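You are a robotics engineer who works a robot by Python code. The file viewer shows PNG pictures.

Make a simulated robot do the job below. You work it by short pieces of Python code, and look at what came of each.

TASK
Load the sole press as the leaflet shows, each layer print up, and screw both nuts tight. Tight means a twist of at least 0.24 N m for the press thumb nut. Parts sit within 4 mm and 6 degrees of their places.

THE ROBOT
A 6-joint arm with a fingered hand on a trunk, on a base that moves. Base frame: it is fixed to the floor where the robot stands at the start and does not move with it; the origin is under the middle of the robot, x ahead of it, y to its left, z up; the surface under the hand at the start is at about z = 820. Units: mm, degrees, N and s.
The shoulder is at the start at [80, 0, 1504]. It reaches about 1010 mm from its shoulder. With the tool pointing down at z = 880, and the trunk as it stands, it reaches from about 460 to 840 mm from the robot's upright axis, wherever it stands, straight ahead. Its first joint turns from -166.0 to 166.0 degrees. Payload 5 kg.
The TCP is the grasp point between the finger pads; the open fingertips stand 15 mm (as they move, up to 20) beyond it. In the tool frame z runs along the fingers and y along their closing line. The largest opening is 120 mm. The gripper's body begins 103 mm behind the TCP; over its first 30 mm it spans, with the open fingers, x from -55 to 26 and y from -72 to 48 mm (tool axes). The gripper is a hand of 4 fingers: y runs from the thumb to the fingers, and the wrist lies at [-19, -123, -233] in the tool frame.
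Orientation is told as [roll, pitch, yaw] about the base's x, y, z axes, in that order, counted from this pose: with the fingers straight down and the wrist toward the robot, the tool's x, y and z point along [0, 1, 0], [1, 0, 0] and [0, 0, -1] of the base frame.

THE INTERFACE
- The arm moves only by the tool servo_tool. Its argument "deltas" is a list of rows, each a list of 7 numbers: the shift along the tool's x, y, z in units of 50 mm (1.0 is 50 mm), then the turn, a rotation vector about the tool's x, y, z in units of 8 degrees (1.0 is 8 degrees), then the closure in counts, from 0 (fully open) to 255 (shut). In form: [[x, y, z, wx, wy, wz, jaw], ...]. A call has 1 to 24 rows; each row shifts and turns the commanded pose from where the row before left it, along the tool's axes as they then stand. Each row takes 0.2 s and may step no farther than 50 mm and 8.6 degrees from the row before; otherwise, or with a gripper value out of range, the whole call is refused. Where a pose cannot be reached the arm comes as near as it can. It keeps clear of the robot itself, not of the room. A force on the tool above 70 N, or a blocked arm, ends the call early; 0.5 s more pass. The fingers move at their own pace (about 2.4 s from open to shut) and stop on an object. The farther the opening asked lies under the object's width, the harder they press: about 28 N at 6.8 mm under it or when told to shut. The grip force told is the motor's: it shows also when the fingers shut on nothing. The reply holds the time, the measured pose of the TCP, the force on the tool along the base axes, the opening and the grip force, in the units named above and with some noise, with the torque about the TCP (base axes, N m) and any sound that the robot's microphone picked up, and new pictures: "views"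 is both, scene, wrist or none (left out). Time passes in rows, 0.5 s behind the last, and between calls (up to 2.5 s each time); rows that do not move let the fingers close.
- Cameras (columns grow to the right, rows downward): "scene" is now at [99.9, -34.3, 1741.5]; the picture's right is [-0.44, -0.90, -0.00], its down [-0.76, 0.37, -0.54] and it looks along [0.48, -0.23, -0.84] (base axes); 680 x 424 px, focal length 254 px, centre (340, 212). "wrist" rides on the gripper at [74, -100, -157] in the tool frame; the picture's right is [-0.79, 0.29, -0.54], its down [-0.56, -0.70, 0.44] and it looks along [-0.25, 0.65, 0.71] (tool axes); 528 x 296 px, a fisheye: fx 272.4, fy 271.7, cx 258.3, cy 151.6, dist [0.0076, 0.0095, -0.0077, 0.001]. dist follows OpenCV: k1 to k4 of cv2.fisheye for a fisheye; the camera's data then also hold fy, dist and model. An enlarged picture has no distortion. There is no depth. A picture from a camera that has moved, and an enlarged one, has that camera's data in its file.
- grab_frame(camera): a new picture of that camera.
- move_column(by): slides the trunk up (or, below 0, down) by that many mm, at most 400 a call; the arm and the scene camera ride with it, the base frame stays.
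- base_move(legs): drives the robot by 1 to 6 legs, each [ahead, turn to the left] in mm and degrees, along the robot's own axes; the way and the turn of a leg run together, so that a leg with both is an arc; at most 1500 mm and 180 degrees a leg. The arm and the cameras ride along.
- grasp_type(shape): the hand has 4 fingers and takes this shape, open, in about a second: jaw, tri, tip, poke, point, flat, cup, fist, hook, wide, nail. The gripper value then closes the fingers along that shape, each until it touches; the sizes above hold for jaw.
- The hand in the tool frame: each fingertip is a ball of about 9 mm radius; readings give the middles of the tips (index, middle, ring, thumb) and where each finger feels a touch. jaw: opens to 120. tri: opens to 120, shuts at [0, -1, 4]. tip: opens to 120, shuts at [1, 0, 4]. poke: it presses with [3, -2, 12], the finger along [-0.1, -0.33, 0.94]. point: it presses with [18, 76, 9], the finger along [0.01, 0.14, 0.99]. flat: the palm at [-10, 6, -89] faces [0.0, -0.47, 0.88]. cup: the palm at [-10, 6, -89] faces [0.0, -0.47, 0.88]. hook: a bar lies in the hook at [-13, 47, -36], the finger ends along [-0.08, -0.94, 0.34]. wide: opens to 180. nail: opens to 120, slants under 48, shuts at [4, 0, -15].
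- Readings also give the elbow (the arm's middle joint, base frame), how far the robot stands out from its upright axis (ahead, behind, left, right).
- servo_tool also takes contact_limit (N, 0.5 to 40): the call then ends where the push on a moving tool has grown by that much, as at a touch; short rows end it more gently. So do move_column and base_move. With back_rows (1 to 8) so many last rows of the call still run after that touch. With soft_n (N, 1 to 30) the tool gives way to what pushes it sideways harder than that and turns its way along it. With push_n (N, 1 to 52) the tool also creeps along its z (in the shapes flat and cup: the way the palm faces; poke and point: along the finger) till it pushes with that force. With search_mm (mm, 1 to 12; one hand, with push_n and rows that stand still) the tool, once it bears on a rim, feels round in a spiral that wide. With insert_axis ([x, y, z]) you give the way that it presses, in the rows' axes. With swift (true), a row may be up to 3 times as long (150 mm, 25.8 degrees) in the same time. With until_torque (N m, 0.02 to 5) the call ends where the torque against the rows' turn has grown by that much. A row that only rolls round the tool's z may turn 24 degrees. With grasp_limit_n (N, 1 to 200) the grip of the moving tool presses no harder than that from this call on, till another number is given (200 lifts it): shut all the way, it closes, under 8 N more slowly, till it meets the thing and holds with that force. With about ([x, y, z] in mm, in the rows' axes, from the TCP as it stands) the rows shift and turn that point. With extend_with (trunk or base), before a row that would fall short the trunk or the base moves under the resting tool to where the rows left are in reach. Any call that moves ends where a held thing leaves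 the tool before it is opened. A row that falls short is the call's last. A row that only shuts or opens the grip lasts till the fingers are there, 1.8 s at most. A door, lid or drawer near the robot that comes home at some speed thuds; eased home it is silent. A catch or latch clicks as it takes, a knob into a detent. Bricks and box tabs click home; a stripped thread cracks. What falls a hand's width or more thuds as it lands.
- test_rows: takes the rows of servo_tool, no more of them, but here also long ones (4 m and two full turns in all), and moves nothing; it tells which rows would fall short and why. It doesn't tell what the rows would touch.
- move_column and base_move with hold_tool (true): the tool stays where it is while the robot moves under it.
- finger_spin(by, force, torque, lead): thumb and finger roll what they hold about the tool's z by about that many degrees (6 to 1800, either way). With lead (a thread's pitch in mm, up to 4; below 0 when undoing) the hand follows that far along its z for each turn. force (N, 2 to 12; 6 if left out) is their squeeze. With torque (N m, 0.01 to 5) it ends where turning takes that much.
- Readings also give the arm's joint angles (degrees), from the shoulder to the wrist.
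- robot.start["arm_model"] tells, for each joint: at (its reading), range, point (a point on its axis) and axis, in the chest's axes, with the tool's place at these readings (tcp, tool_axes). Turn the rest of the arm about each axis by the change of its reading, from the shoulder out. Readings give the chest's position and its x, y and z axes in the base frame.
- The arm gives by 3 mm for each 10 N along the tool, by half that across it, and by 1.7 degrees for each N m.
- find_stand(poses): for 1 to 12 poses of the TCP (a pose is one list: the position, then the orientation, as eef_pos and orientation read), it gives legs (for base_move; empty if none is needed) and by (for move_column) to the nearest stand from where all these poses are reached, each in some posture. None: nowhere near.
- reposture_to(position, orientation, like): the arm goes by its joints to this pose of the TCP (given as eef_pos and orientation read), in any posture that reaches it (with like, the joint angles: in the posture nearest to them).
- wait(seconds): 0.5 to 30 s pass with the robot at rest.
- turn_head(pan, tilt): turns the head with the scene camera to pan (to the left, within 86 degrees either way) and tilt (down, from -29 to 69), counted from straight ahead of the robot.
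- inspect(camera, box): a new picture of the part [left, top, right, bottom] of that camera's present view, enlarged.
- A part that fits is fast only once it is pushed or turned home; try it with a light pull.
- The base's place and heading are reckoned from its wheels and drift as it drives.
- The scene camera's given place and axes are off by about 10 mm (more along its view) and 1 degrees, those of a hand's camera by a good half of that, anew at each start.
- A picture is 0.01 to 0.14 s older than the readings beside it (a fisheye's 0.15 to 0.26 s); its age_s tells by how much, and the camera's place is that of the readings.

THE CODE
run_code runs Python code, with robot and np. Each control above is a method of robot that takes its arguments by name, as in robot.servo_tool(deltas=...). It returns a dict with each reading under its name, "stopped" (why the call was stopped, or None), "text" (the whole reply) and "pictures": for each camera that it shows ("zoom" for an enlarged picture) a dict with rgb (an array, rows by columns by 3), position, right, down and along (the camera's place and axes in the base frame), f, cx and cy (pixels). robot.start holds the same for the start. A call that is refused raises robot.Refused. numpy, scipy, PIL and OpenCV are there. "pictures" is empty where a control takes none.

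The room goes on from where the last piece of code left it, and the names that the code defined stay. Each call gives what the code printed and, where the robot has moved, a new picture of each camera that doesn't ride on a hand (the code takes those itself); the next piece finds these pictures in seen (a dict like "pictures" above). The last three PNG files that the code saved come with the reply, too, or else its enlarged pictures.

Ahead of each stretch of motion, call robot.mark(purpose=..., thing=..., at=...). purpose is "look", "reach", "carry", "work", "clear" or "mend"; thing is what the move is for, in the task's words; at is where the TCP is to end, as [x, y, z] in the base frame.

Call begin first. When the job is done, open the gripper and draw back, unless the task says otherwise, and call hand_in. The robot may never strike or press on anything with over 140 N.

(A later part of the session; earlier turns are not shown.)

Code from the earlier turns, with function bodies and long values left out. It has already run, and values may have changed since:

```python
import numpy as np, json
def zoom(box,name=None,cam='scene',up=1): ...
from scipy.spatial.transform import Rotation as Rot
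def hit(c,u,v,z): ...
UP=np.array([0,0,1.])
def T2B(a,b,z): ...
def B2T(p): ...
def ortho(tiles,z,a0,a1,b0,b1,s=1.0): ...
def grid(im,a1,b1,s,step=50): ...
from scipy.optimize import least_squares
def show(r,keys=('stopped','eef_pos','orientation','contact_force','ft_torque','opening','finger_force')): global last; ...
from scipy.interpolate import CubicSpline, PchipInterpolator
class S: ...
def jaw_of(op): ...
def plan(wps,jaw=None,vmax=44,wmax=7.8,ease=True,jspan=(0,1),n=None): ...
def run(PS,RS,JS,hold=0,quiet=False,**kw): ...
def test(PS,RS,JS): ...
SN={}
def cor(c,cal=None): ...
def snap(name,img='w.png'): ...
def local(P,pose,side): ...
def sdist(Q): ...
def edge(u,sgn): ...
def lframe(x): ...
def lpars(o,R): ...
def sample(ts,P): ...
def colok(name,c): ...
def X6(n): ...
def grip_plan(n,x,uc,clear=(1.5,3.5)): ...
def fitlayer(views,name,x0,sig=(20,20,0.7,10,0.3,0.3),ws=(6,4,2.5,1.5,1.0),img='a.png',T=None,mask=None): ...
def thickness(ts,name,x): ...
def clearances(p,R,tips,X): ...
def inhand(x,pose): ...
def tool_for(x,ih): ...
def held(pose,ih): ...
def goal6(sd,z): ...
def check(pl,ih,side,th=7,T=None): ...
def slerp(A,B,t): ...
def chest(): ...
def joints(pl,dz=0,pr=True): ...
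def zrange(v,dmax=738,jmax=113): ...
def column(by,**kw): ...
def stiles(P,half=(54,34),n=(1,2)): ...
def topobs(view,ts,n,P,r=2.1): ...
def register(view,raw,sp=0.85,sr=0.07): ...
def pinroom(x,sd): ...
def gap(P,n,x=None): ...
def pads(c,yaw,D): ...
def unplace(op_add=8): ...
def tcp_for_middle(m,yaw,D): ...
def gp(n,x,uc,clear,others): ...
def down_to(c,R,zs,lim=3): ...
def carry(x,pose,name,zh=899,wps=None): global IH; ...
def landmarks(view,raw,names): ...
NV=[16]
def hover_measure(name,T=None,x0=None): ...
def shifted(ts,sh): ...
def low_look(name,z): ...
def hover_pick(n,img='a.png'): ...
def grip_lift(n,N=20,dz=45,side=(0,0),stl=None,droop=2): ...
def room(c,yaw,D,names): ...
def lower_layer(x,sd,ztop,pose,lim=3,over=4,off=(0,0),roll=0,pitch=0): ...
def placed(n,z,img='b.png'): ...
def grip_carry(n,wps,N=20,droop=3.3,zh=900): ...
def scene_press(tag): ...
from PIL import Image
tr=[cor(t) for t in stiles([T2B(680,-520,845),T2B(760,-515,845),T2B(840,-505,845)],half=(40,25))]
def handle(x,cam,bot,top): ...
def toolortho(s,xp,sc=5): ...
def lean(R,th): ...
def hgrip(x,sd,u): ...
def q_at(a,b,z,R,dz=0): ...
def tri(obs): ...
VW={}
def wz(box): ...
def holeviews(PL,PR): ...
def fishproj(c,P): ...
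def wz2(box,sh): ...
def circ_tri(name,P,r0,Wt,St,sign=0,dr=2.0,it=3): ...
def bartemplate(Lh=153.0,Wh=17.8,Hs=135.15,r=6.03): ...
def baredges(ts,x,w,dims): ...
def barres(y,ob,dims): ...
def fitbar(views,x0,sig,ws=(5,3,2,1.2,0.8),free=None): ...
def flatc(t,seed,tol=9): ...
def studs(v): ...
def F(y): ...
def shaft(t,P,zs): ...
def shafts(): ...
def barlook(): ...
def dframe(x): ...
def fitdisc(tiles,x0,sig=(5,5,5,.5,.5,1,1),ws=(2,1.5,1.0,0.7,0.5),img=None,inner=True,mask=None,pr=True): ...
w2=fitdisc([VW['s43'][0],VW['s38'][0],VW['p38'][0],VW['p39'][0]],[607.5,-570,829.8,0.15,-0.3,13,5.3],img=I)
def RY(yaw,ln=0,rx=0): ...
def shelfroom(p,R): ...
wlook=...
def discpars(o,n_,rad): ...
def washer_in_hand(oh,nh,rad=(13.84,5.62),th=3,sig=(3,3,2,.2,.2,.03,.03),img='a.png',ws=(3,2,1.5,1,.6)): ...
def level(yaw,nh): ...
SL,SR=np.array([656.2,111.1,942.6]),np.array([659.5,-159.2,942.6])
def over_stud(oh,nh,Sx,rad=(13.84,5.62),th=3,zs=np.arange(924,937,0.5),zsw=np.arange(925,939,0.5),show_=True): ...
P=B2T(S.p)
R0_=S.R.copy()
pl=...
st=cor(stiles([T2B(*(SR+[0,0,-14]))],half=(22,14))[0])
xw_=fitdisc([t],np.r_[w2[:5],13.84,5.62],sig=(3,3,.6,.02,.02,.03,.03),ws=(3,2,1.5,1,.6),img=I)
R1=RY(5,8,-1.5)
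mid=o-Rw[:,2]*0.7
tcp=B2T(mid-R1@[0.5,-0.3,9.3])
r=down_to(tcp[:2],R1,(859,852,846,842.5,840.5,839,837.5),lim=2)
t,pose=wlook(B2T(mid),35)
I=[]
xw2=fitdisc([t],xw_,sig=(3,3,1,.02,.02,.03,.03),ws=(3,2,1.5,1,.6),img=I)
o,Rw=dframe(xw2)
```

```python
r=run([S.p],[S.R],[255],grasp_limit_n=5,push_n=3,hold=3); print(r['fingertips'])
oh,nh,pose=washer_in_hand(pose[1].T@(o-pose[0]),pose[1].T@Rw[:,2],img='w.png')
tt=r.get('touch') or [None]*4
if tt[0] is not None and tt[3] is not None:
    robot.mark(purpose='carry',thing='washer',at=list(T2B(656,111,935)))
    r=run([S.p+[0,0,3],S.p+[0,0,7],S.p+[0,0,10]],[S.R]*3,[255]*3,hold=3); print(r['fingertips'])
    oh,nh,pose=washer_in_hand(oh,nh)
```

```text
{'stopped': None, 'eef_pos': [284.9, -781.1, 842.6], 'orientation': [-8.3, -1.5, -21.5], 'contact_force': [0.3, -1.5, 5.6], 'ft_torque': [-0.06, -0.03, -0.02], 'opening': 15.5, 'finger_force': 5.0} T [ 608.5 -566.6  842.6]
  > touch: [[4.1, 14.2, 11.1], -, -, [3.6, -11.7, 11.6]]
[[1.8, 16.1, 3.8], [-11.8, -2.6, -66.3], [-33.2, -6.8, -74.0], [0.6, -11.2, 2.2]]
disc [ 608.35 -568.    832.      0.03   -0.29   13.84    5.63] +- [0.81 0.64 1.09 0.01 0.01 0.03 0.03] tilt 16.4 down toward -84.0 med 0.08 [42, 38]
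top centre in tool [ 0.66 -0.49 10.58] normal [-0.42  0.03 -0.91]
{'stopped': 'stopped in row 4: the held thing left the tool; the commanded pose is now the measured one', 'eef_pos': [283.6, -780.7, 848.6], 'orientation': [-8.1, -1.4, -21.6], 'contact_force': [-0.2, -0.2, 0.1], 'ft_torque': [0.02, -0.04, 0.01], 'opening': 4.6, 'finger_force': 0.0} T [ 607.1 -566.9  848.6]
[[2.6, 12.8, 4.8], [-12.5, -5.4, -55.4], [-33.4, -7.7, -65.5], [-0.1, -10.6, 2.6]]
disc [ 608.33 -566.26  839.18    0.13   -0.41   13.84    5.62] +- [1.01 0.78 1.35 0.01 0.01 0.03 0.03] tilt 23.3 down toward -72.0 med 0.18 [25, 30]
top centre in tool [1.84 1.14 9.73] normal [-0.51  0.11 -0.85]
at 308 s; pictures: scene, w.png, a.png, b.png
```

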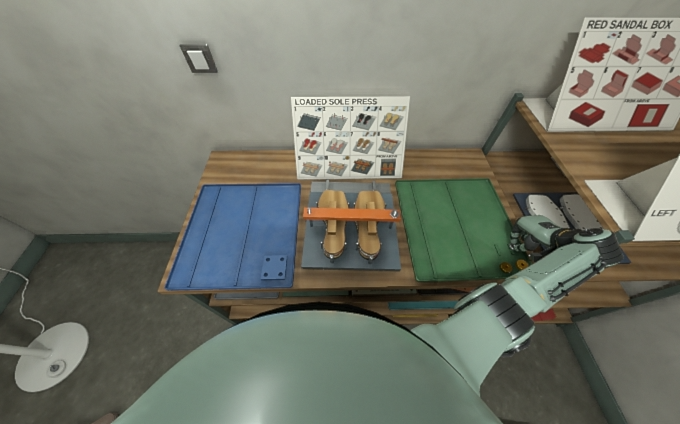

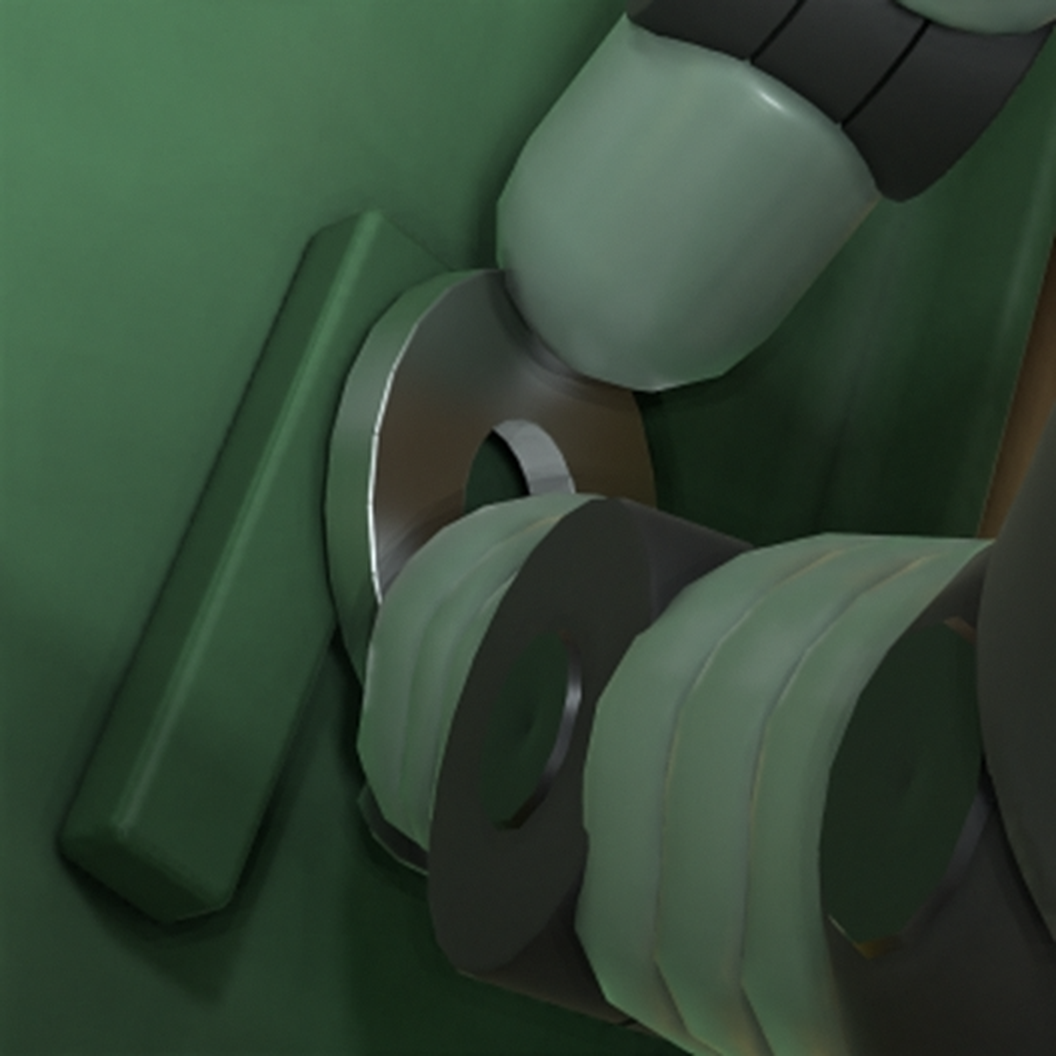

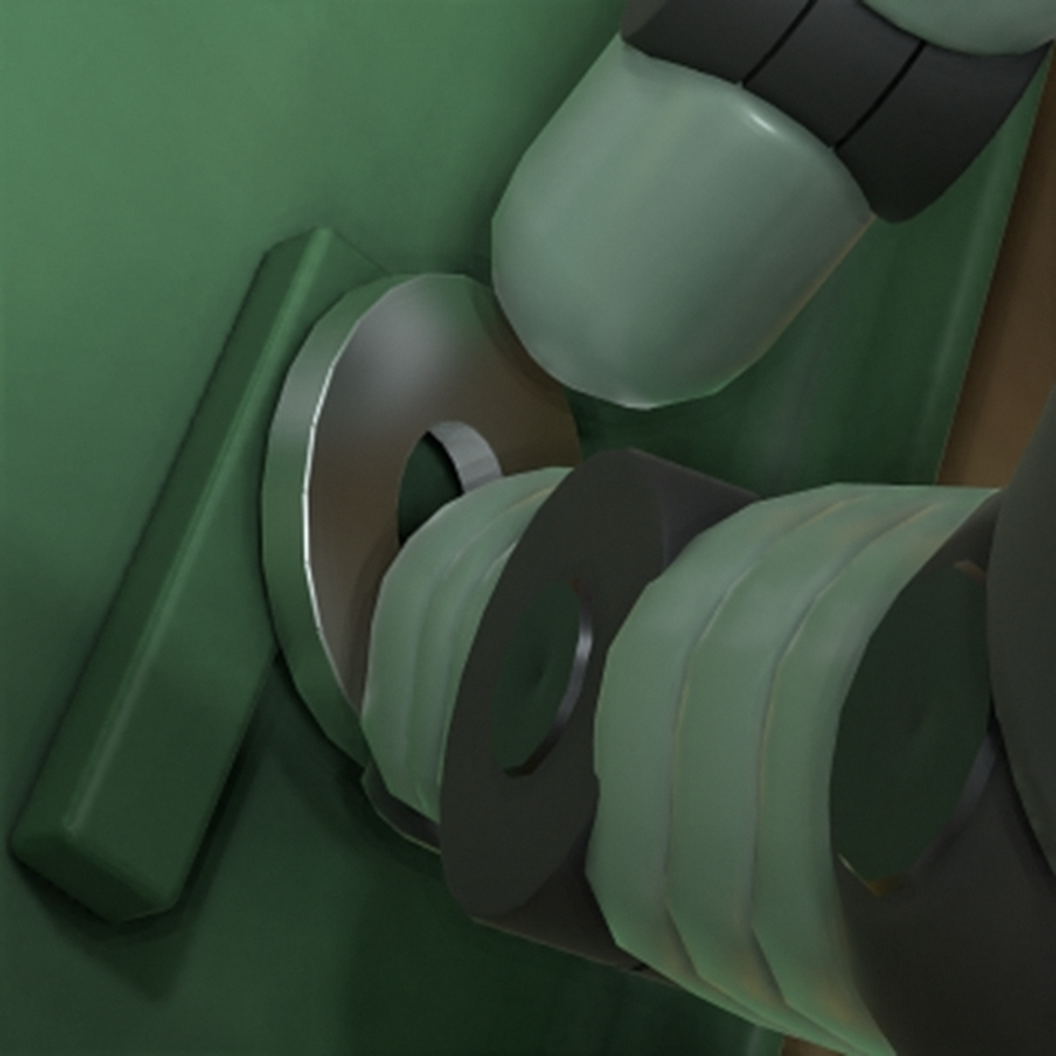

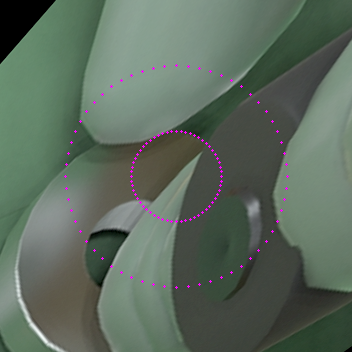

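```python
P=B2T(S.p); S.jaw=jaw_of(5); R0_=S.R.copy()
robot.mark(purpose='mend',thing='washer',at=list(T2B(661,-546,839)))
r=run([T2B(P[0]+0.5,P[1],P[2]-2.5),T2B(P[0]+0.5,P[1],P[2]-5)],[R0_]*2,[S.jaw]*2,contact_limit=1.5)
P=B2T(S.p)
path=PchipInterpolator([0,32,46,61],np.array([[0,0],[32,2],[44,9],[53,21]]))(np.r_[0,0,3,np.arange(8,61,6),61])
r=run([T2B(P[0]+d[0],P[1]+d[1],P[2]) for d in path],[R0_]*len(path),[S.jaw]*len(path),push_n=2.5)
t,pose=wlook(B2T(S.p)-[0,0,13],45); Image.fromarray(t['rgb']).resize((1056,1056),Image.LANCZOS).save('a.png')
c=robot.grab_frame(camera='wrist')['pictures']['wrist']; Image.fromarray(c['rgb']).resize((1056,592),Image.LANCZOS).save('w.png')
```

```text
{'stopped': "stopped in row 2: the force on the tool changed by as much as was asked; the commanded pose now lies on the row's line, as far along as the tool got", 'eef_pos': [283.2, -781.6, 848.6], 'orientation': [-8.1, -1.4, -21.6], 'contact_force': [0.0, -0.8, -0.4], 'ft_torque': [-0.03, 0.0, 0.02], 'opening': 4.4, 'finger_force': 0.1} T [ 607.2 -567.8  848.6]
{'stopped': None, 'eef_pos': [340.2, -788.2, 840.3], 'orientation': [-8.2, -1.4, -21.6], 'contact_force': [-0.6, 1.1, 1.8], 'ft_torque': [0.02, 0.03, -0.01], 'opening': 5.0, 'finger_force': 0.1} T [ 661.  -547.8  840.3]
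  > touch: [[5.5, 16.1, 16.5], -, -, [3.2, -15.9, 14.6]]
at 312 s; pictures: scene, a.png, w.png
```

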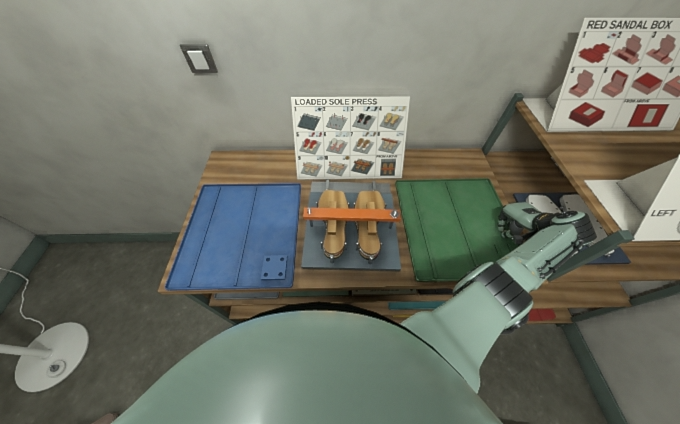

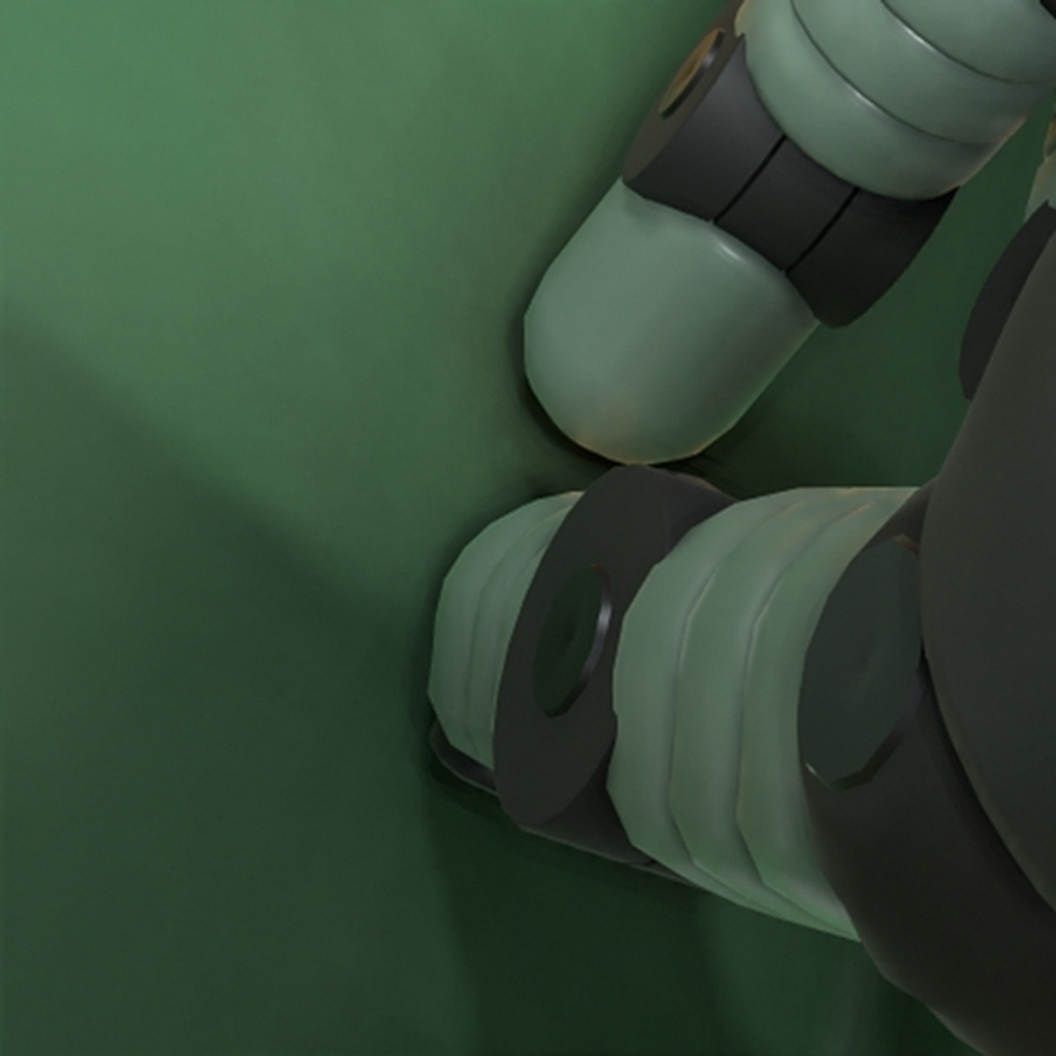

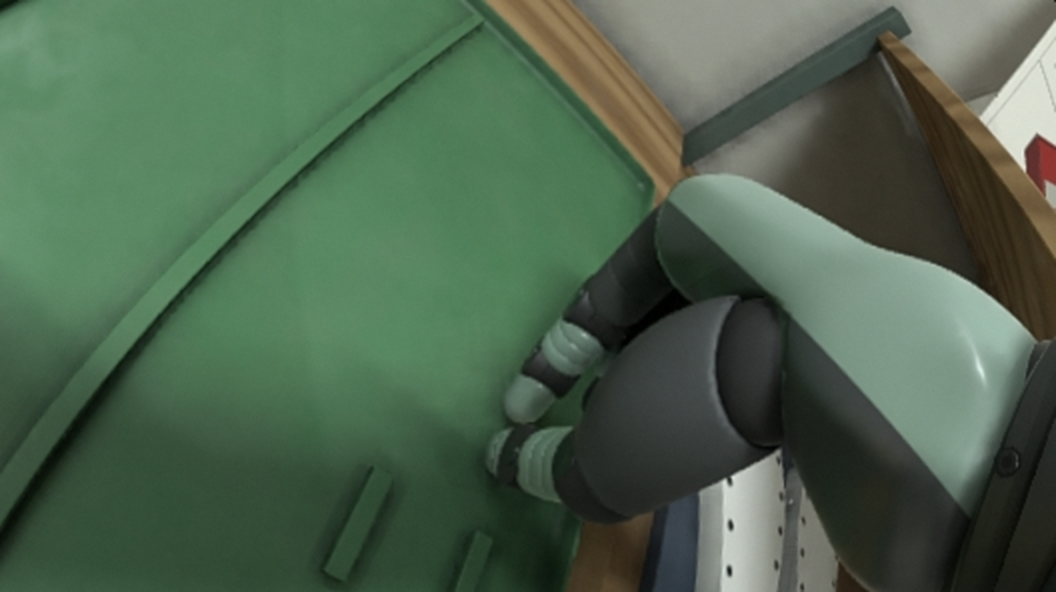

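```python
st=cor(stiles([T2B(630,-560,826)],half=(30,19))[0]); Image.fromarray(st['rgb']).resize((1360,848),Image.LANCZOS).save('a.png')
z=zoom([200,200,330,296],'w.png',cam='wrist',up=2)
```

```text
at 312 s; pictures: a.png, w.png
```

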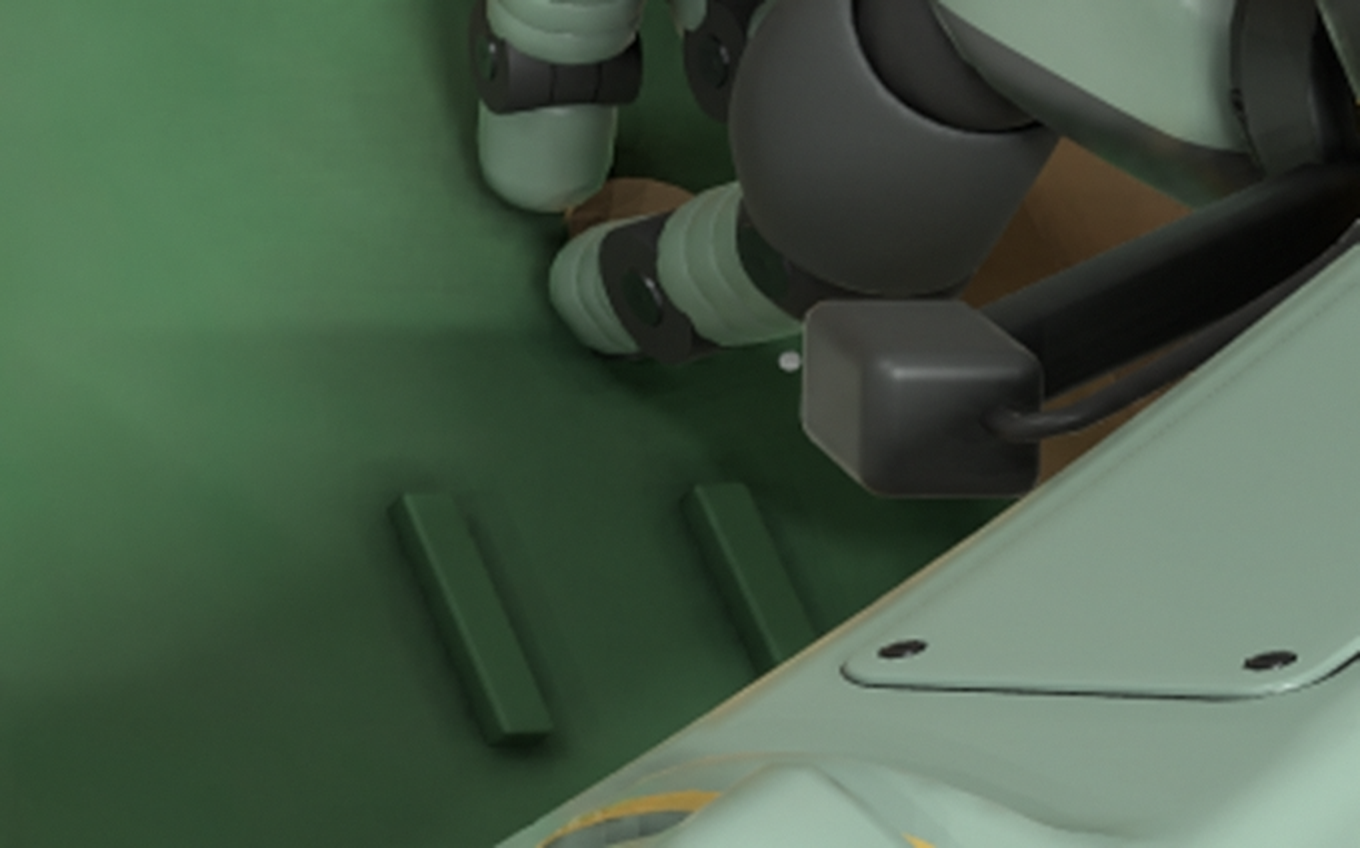

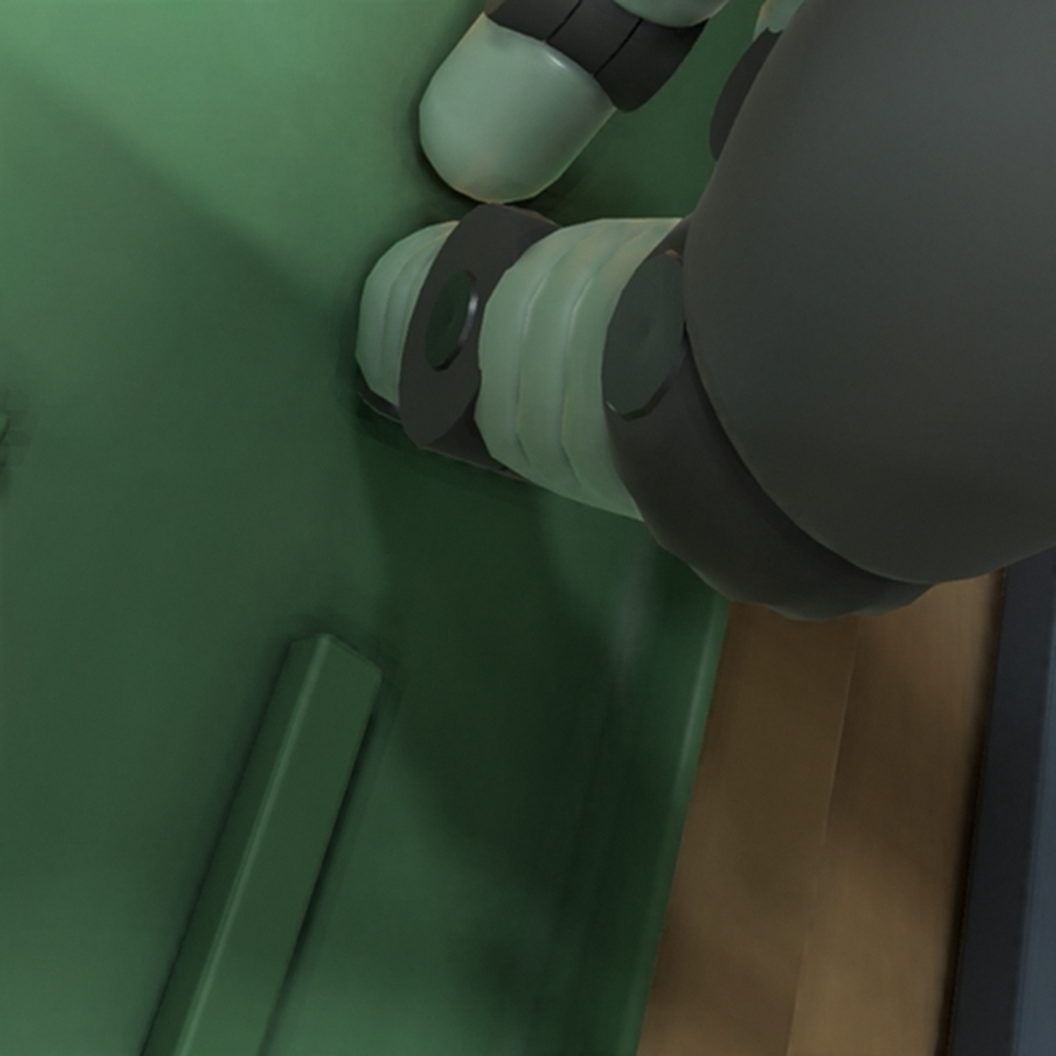

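```python
E=np.array([B2T(hit(st,u/2,v/2,826.8))[:2] for u,v in[(570,208),(590,190),(610,181),(635,178),(660,182),(690,193)]]); print(E)
cw=least_squares(lambda c:np.linalg.norm(E-c,axis=1)-13.9,E.mean(0)-[10,0]).x; print('washer',cw)
s45=[cor(t) for t in SN['p45']['w']]
Image.fromarray(np.hstack([grid(ortho(VW['s43']+tr,828.5,560,760,-610,-480,4.5),760,-480,4.5,10),grid(ortho(VW['s43']+tr,835,560,760,-610,-480,4.5),760,-480,4.5,10)])).save('a.png')
```

```text
[[ 668.3  -552.16]
 [ 671.73 -556.39]
 [ 673.51 -560.09]
 [ 674.22 -564.22]
 [ 673.64 -567.92]
 [ 671.8  -571.98]]
washer [ 660.3  -563.91]
at 312 s; pictures: a.png
```

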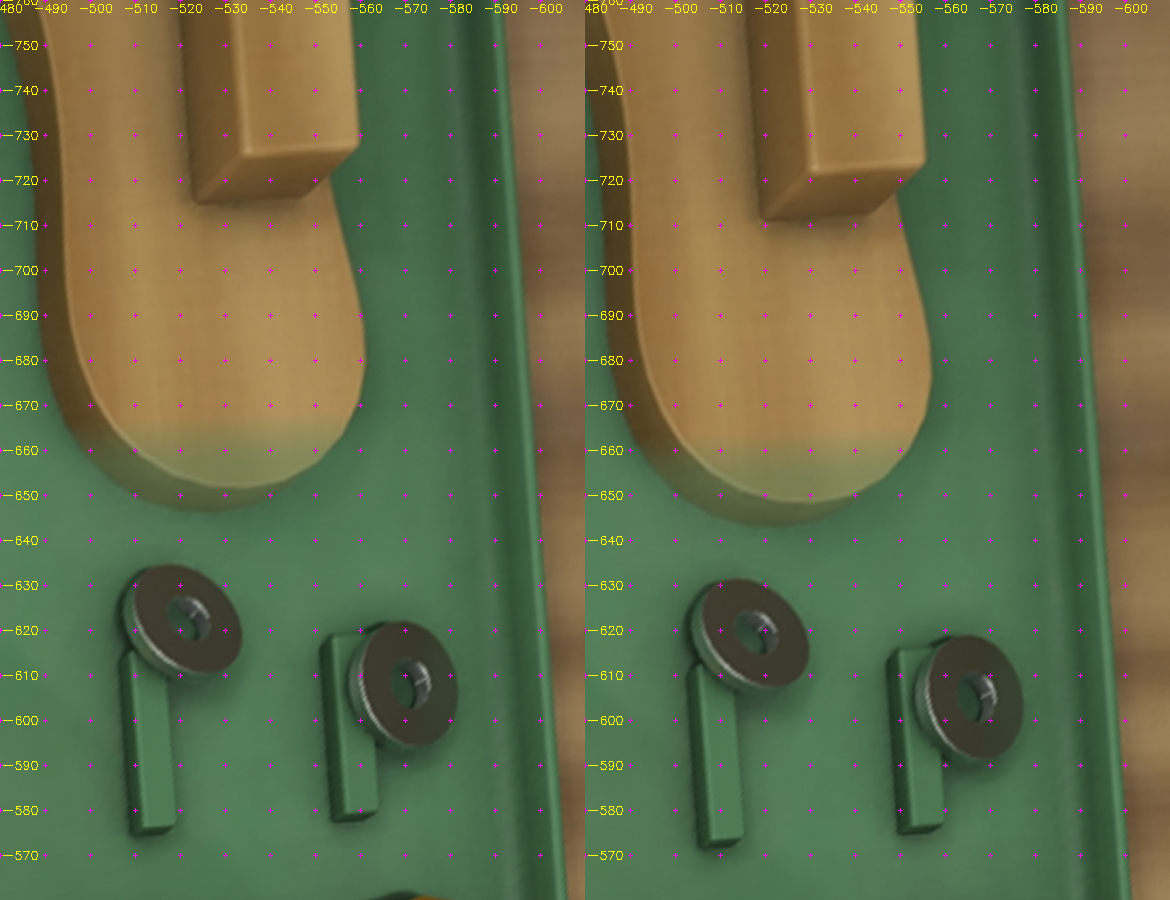

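```python
R1=RY(14,10,0); tcp=B2T(T2B(*cw,825.3)-R1@[3.0,0,-7.5]); print(tcp,q_at(*tcp,R1),shelfroom(T2B(*tcp),R1),shelfroom(T2B(tcp[0],tcp[1],860),R1))
P=B2T(S.p); R0_=S.R.copy()
pl=([T2B(P[0],P[1],P[2]+8),T2B(P[0]+0.5,(P[1]+tcp[1])/2,857),T2B(tcp[0],tcp[1],860)],[R0_,slerp(R0_,R1,0.55),R1],[S.jaw]*3)
t=test(*pl); print(t)
if 'every row' in t and q_at(*tcp,R1)[1]<0.1:
    robot.mark(purpose='mend',thing='washer',at=list(T2B(*tcp)))
    r=run(*pl)
    r=robot.grasp_type(shape='nail'); show(r); S.jaw=0.
    r=run([S.p],[S.R],[jaw_of(37)]); print(r['fingertips'])
    t,pose=wlook([*cw,826.8],45); Image.fromarray(t['rgb']).resize((1056,1056),Image.LANCZOS).save('a.png')
    I=[]; xw_=fitdisc([t],np.r_[cw,826.6,0,0,13.84,5.62],sig=(3,3,.5,.02,.02,.03,.03),ws=(3,2,1.5,1,.6),img=I); Image.fromarray(I[0]).save('b.png')
```

```text
[ 661.33 -568.04  818.43] (array([ 59.,  60.,  12.,  39., -54., -93.]), np.float64(10.3)) {'hand': np.float64(65.0), 'wrist_axis': np.float64(68.0)} {'hand': np.float64(33.0), 'wrist_axis': np.float64(69.0)}
every row is in reach
fingertips at the last pose, as now bent (base frame): [[344.0, -808.0, 854.0], [326.0, -807.0, 915.0], [319.0, -825.0, 929.0], [320.0, -804.0, 856.0]]
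at 312 s; pictures: scene
```

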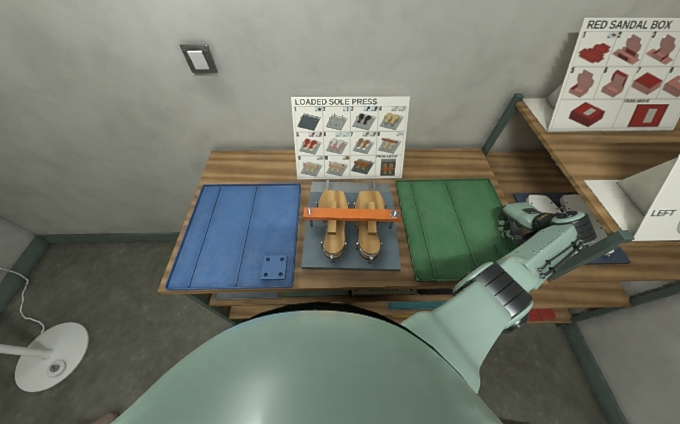

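```python
for ln in(10,12,14):
    R1=RY(13.5,ln,0); tcp=B2T(T2B(*cw,825.3)-R1@[3.0,0,-7.5])
    print(ln,shelfroom(T2B(*tcp),R1),[q_at(*tcp,R1,dz) for dz in(0,-30,-50)],'hover',q_at(tcp[0],tcp[1],865,R1))
for P_ in((656,111,945),(659,-159,945)):
    for R_ in(RY(0),RY(-30),RY(30),RY(60),RY(90)): print(P_,q_at(*P_,R_,0),q_at(*P_,R_,-45))
```

```text
10 {'hand': np.float64(65.0), 'wrist_axis': np.float64(69.0)} [(array([ 59.,  60.,  12.,  39., -54., -92.]), np.float64(9.8)), (array([ 60.,  62.,  12.,  38., -58., -90.]), np.float64(1.7)), (array([ 60.,  58.,  25.,  35., -65., -84.]), np.float64(0.0))] hover (array([ 60.,  59.,  23.,  36., -64., -85.]), np.float64(0.0))
12 {'hand': np.float64(67.0), 'wrist_axis': np.float64(76.0)} [(array([ 59.,  60.,  12.,  39., -53., -93.]), np.float64(5.4)), (array([ 59.,  57.,  24.,  36., -61., -87.]), np.float64(0.0)), (array([ 59.,  54.,  32.,  34., -66., -83.]), np.float64(0.0))] hover (array([ 59.,  55.,  31.,  34., -65., -84.]), np.float64(0.0))
14 {'hand': np.float64(68.0), 'wrist_axis': np.float64(84.0)} [(array([ 59.,  60.,  12.,  39., -52., -94.]), np.float64(1.1)), (array([ 59.,  53.,  31.,  34., -63., -85.]), np.float64(0.0)), (array([ 59.,  52.,  37.,  33., -67., -82.]), np.float64(0.0))] hover (array([ 59.,  52.,  36.,  33., -66., -83.]), np.float64(0.0))
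(656, 111, 945) (array([-10.,  10., 124.,  -7., -97.,   9.]), np.float64(0.0)) (array([ -10.,   15.,  127.,   -8., -105.,    8.]), np.float64(0.0))
(656, 111, 945) (array([ -18.,   13.,  119.,  -29., -105.,   36.]), np.float64(0.0)) (array([ -18.,   17.,  123.,  -30., -112.,   32.]), np.float64(0.0))
(656, 111, 945) (array([ -1.,  12., 121.,  16., -99., -20.]), np.float64(0.0)) (array([  -1.,   17.,  124.,   16., -106.,  -17.]), np.float64(0.0))
(656, 111, 945) (array([   4.,   19.,  111.,   34., -107.,  -45.]), np.float64(0.0)) (array([   4.,   22.,  114.,   35., -113.,  -41.]), np.float64(0.0))
(656, 111, 945) (array([   5.,   26.,   98.,   43., -118.,  -69.]), np.float64(0.0)) (array([   5.,   30.,  101.,   46., -123.,  -64.]), np.float64(0.0))
(659, -159, 945) (array([ 29.,  15., 117.,  16., -97., -20.]), np.float64(0.0)) (array([  29.,   19.,  120.,   16., -104.,  -18.]), np.float64(0.0))
(659, -159, 945) (array([ 21.,  13., 120.,  -7., -96.,   9.]), np.float64(0.0)) (array([  21.,   17.,  123.,   -7., -104.,    8.]), np.float64(0.0))
(659, -159, 945) (array([  34.,   21.,  107.,   33., -106.,  -46.]), np.float64(0.0)) (array([  34.,   25.,  110.,   35., -111.,  -42.]), np.float64(0.0))
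(659, -159, 945) (array([  35.,   29.,   94.,   42., -117.,  -70.]), np.float64(0.0)) (array([  35.,   32.,   97.,   45., -121.,  -66.]), np.float64(0.0))
(659, -159, 945) (array([  32.,   37.,   80.,   42., -128.,  -96.]), np.float64(0.0)) (array([  32.,   39.,   83.,   45., -133.,  -91.]), np.float64(0.0))
at 312 s; pictures: none, as the robot has not moved
```

```python
R1=RY(13.5,12,0); tcp=B2T(T2B(*cw,825.3)-R1@[3.0,0,-7.5]); print(tcp)
P=B2T(S.p); R0_=S.R.copy()
pl=([T2B(P[0],P[1],P[2]+8),T2B(P[0]+0.5,(P[1]+tcp[1])/2,860),T2B(tcp[0],tcp[1],865)],[R0_,slerp(R0_,R1,0.55),R1],[S.jaw]*3)
t=test(*pl); print(t)
if 'every row' in t:
    robot.mark(purpose='mend',thing='washer',at=list(T2B(*tcp)))
    r=run(*pl)
    r=robot.grasp_type(shape='nail'); show(r); S.jaw=0.
    r=run([S.p],[S.R],[jaw_of(37)]); print(r['fingertips'])
    t,pose=wlook([*cw,826.8],45); Image.fromarray(t['rgb']).resize((1056,1056),Image.LANCZOS).save('a.png')
    I=[]; xw_=fitdisc([t],np.r_[cw,826.6,0,0,13.84,5.62],sig=(3,3,.5,.02,.02,.03,.03),ws=(3,2,1.5,1,.6),img=I); Image.fromarray(I[0]).save('b.png'); print(B2T(pose[0]))
```

```text
[ 661.35 -568.28  818.59]
every row is in reach
fingertips at the last pose, as now bent (base frame): [[344.0, -808.0, 858.0], [327.0, -806.0, 920.0], [320.0, -823.0, 934.0], [320.0, -804.0, 861.0]]
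{'stopped': None, 'eef_pos': [332.5, -806.5, 863.0], 'orientation': [-12.1, 0.2, -13.3], 'contact_force': [-1.0, 0.0, 0.8], 'ft_torque': [0.0, -0.01, -0.02], 'opening': 4.3, 'finger_force': 0.0} T [ 662.4 -567.6  863. ]
  off command by [ 1.22  0.09 -2.  ]
{'stopped': None, 'eef_pos': [332.6, -806.6, 862.9], 'orientation': [-12.1, 0.1, -13.4], 'contact_force': [0.6, -0.3, -1.5], 'ft_torque': [0.01, 0.0, 0.01], 'opening': 111.5, 'finger_force': 0.0} T [ 662.5 -567.7  862.9]
{'stopped': None, 'eef_pos': [332.7, -806.6, 862.9], 'orientation': [-12.1, 0.1, -13.4], 'contact_force': [0.0, 0.9, 0.2], 'ft_torque': [0.0, 0.02, -0.01], 'opening': 37.2, 'finger_force': 0.1} T [ 662.6 -567.6  862.9]
  off command by [ 1.42 -0.01 -2.1 ]
[[2.7, 27.0, -14.8], [-11.1, -4.7, -53.9], [-33.3, -9.1, -66.1], [2.8, -29.3, -16.0]]
disc [ 660.65 -563.47  826.6     0.     -0.01   13.84    5.62] +- [0.31 0.21 0.44 0.01 0.01 0.03 0.03] tilt 0.5 down toward -66.0 med 0.08 [60, 60]
[ 661.39 -567.88  863.05]
at 316 s; pictures: scene, a.png, b.png
```

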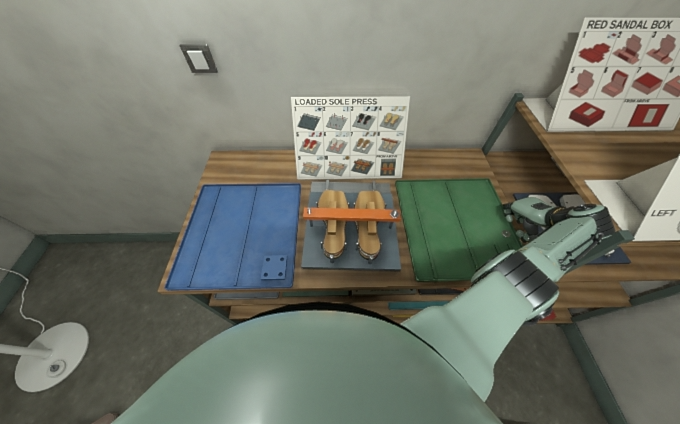

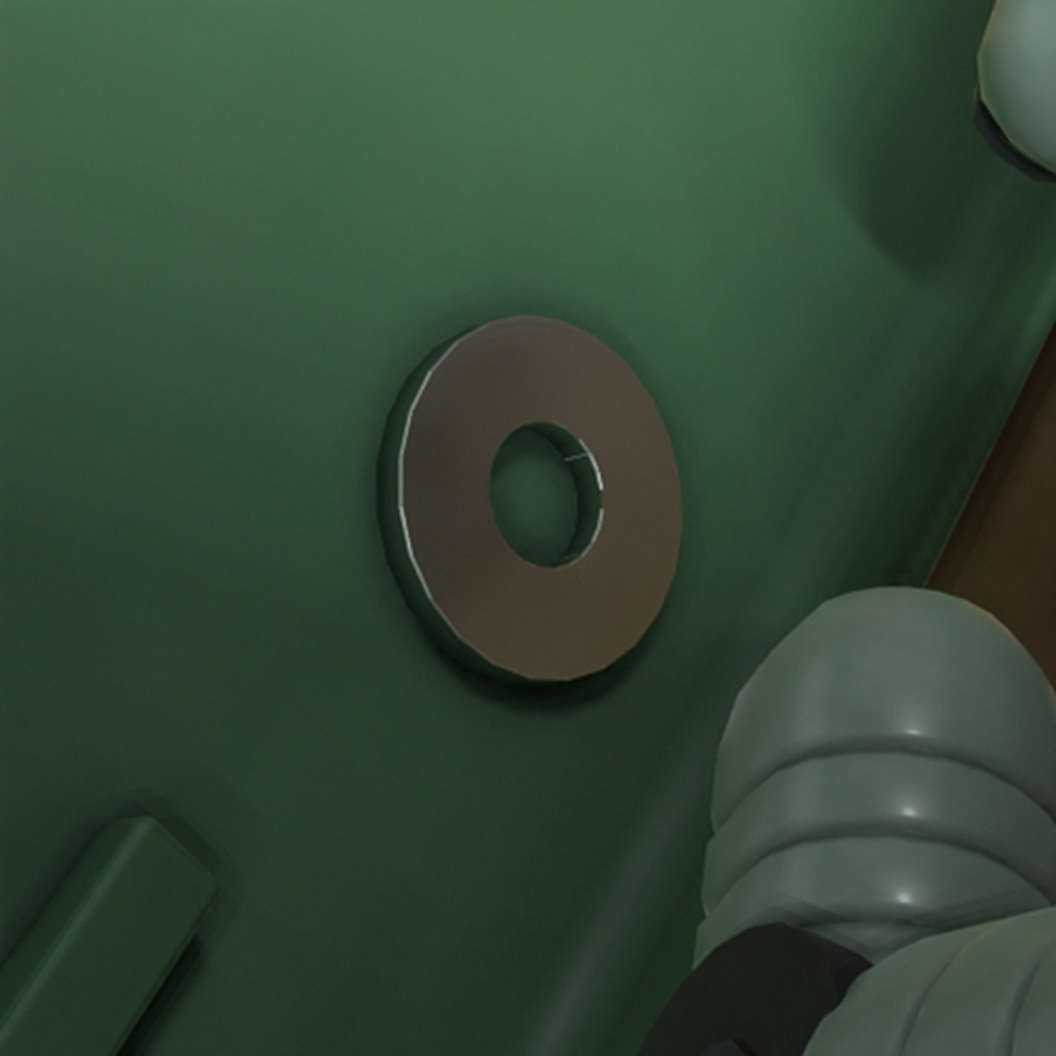

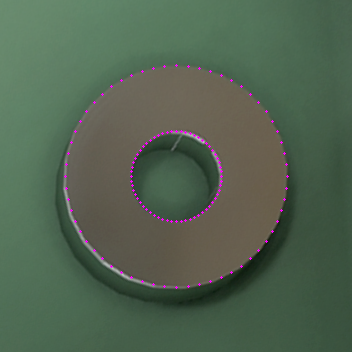

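```python
S.p=pose[0].copy()
robot.mark(purpose='reach',thing='washer',at=list(T2B(661.7,-567.9,819)))
r=column(-34)
t,pose=wlook([*cw,826.8],40); xw_=fitdisc([t],xw_,sig=(3,3,.5,.02,.02,.03,.03),ws=(3,2,1.5,1,.6))
S.p=pose[0].copy(); o,Rw=dframe(xw_); tcp=B2T(o-UP*1.5-R1@[3.3,-0.5,-7.2]); print(B2T(S.p),tcp)
r=down_to(tcp[:2],R1,(826,823.5,821.5,820,818.5,817),lim=2)
t,pose=wlook([*cw,826.8],38); Image.fromarray(t['rgb']).resize((1056,1056),Image.LANCZOS).save('a.png')
xw2=fitdisc([t],xw_,sig=(3,3,1,.02,.02,.03,.03),ws=(3,2,1.5,1,.6))
o,Rw=dframe(xw2); print('top centre in tool',pose[1].T@(o-pose[0]),pose[1].T@Rw[:,2],last['fingertips'])
```

```text
{'stopped': None, 'eef_pos': [331.0, -806.2, 830.1], 'orientation': [-12.1, 0.1, -13.4], 'contact_force': [0.2, 0.7, 0.4], 'ft_torque': [-0.04, 0.02, 0.0], 'opening': 37.2, 'finger_force': 0.0} T [ 660.9 -568.1  830.1]
[73.9, -28.4, 1331.1]
disc [ 660.77 -562.94  826.36    0.     -0.     13.82    5.64] +- [0.38 0.24 0.44 0.01 0.01 0.03 0.03] tilt 0.2 down toward -42.0 med 0.07 [58, 60]
[ 661.1  -567.67  830.22] [ 662.36 -567.41  818.51]
{'stopped': "stopped in row 6: the force on the tool changed by as much as was asked; the commanded pose now lies on the row's line, as far along as the tool got", 'eef_pos': [333.4, -807.0, 821.2], 'orientation': [-12.0, 0.0, -13.4], 'contact_force': [0.4, 0.8, 2.3], 'ft_torque': [0.02, -0.04, -0.02], 'opening': 36.7, 'finger_force': 0.0} T [ 663.4 -567.7  821.2]
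  > touch: [[8.0, 23.5, -5.7], -, -, -]
z 821.0661500646764
disc [ 661.27 -564.36  826.48    0.      0.     13.82    5.64] +- [0.57 0.37 0.63 0.01 0.01 0.03 0.03] tilt 0.2 down toward 82.0 med 0.06 [55, 60]
top centre in tool [ 3.11 -1.06 -6.2 ] [-0.2  -0.   -0.98] [[2.8, 26.8, -14.8], [-11.9, -5.5, -55.1], [-33.4, -8.1, -64.6], [2.8, -29.3, -16.0]]
at 319 s; pictures: scene, a.png
```

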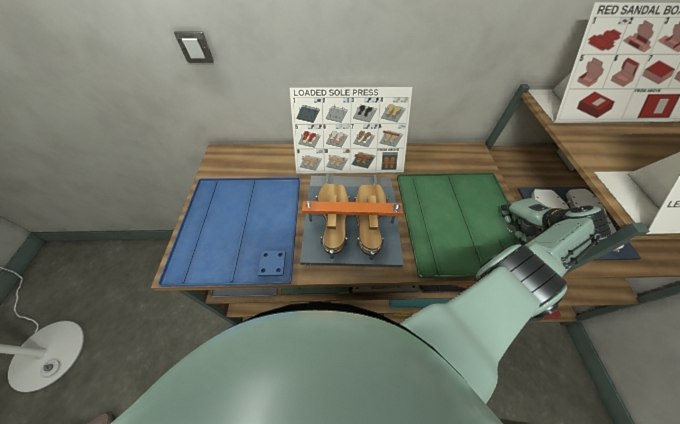

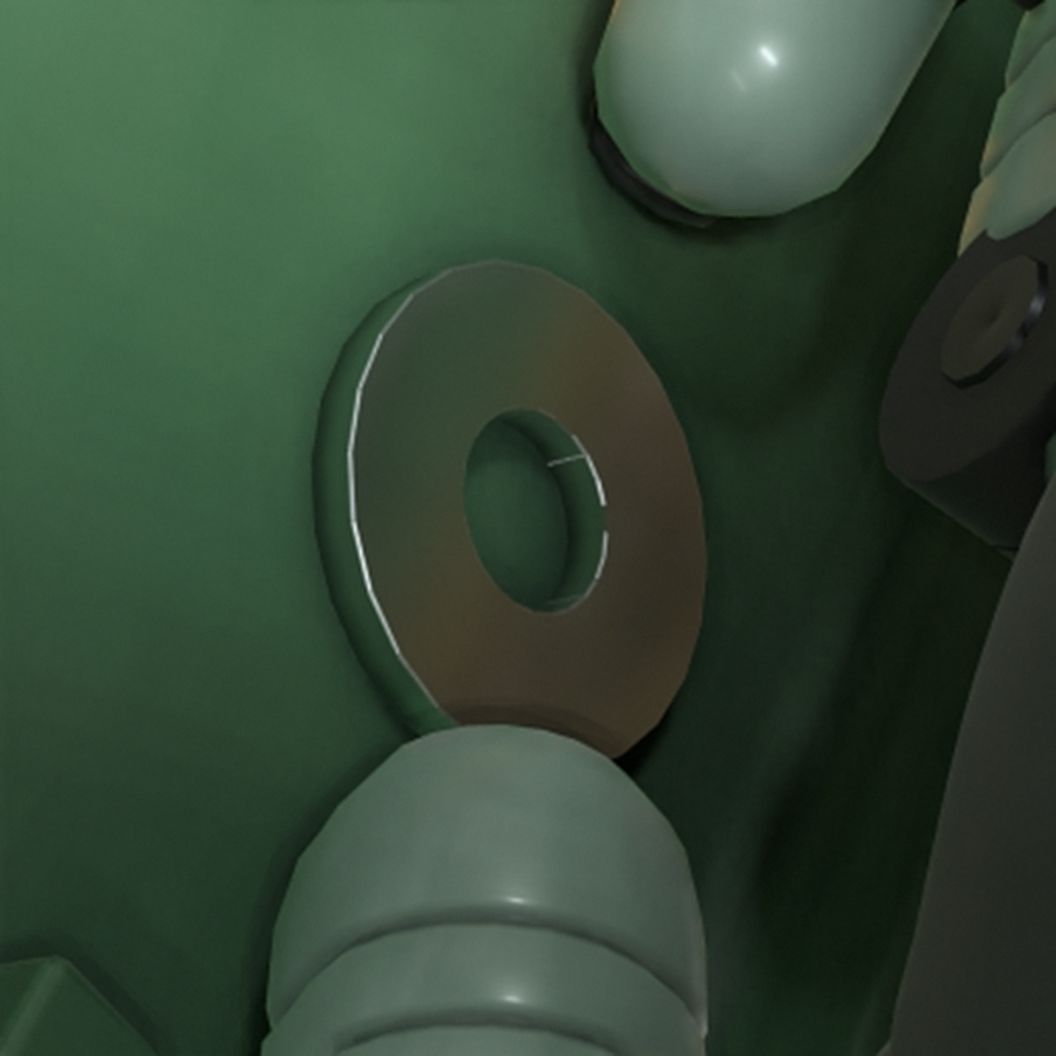

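```python
R2=S.R@Rot.from_rotvec([np.radians(-2),0,0]).as_matrix(); piv=np.array([3,23,-5.5]); p2=S.p+S.R@piv-R2@piv
r=run([p2],[R2],[S.jaw],push_n=3,hold=3); print(r['fingertips'],r.get('mean force'))
t,pose=wlook([*cw,826.8],38); Image.fromarray(t['rgb']).resize((1056,1056),Image.LANCZOS).save('a.png')
xw2=fitdisc([t],xw_,sig=(3,3,1,.02,.02,.03,.03),ws=(3,2,1.5,1,.6))
o,Rw=dframe(xw2); print('top centre in tool',pose[1].T@(o-pose[0]),pose[1].T@Rw[:,2])
```

```text
{'stopped': None, 'eef_pos': [333.0, -806.8, 820.9], 'orientation': [-11.9, -2.0, -13.0], 'contact_force': [0.2, 0.1, 1.9], 'ft_torque': [0.05, -0.02, 0.0], 'opening': 36.7, 'finger_force': 0.1} T [ 663.  -567.7  820.9]
  > touch: [[6.9, 23.3, -5.0], -, -, [10.2, -22.6, -6.6]]
[[3.0, 28.1, -14.4], [-11.9, -5.5, -55.1], [-33.4, -8.1, -64.6], [2.8, -29.3, -16.0]] [0.28, 0.13, 3.42]
disc [ 662.03 -563.97  826.53    0.      0.01   13.82    5.64] +- [0.59 0.36 0.61 0.01 0.01 0.03 0.03] tilt 0.3 down toward 89.0 med 0.05 [56, 60]
top centre in tool [ 2.95 -0.22 -6.41] [-0.2   0.04 -0.98]
at 320 s; pictures: scene, a.png
```

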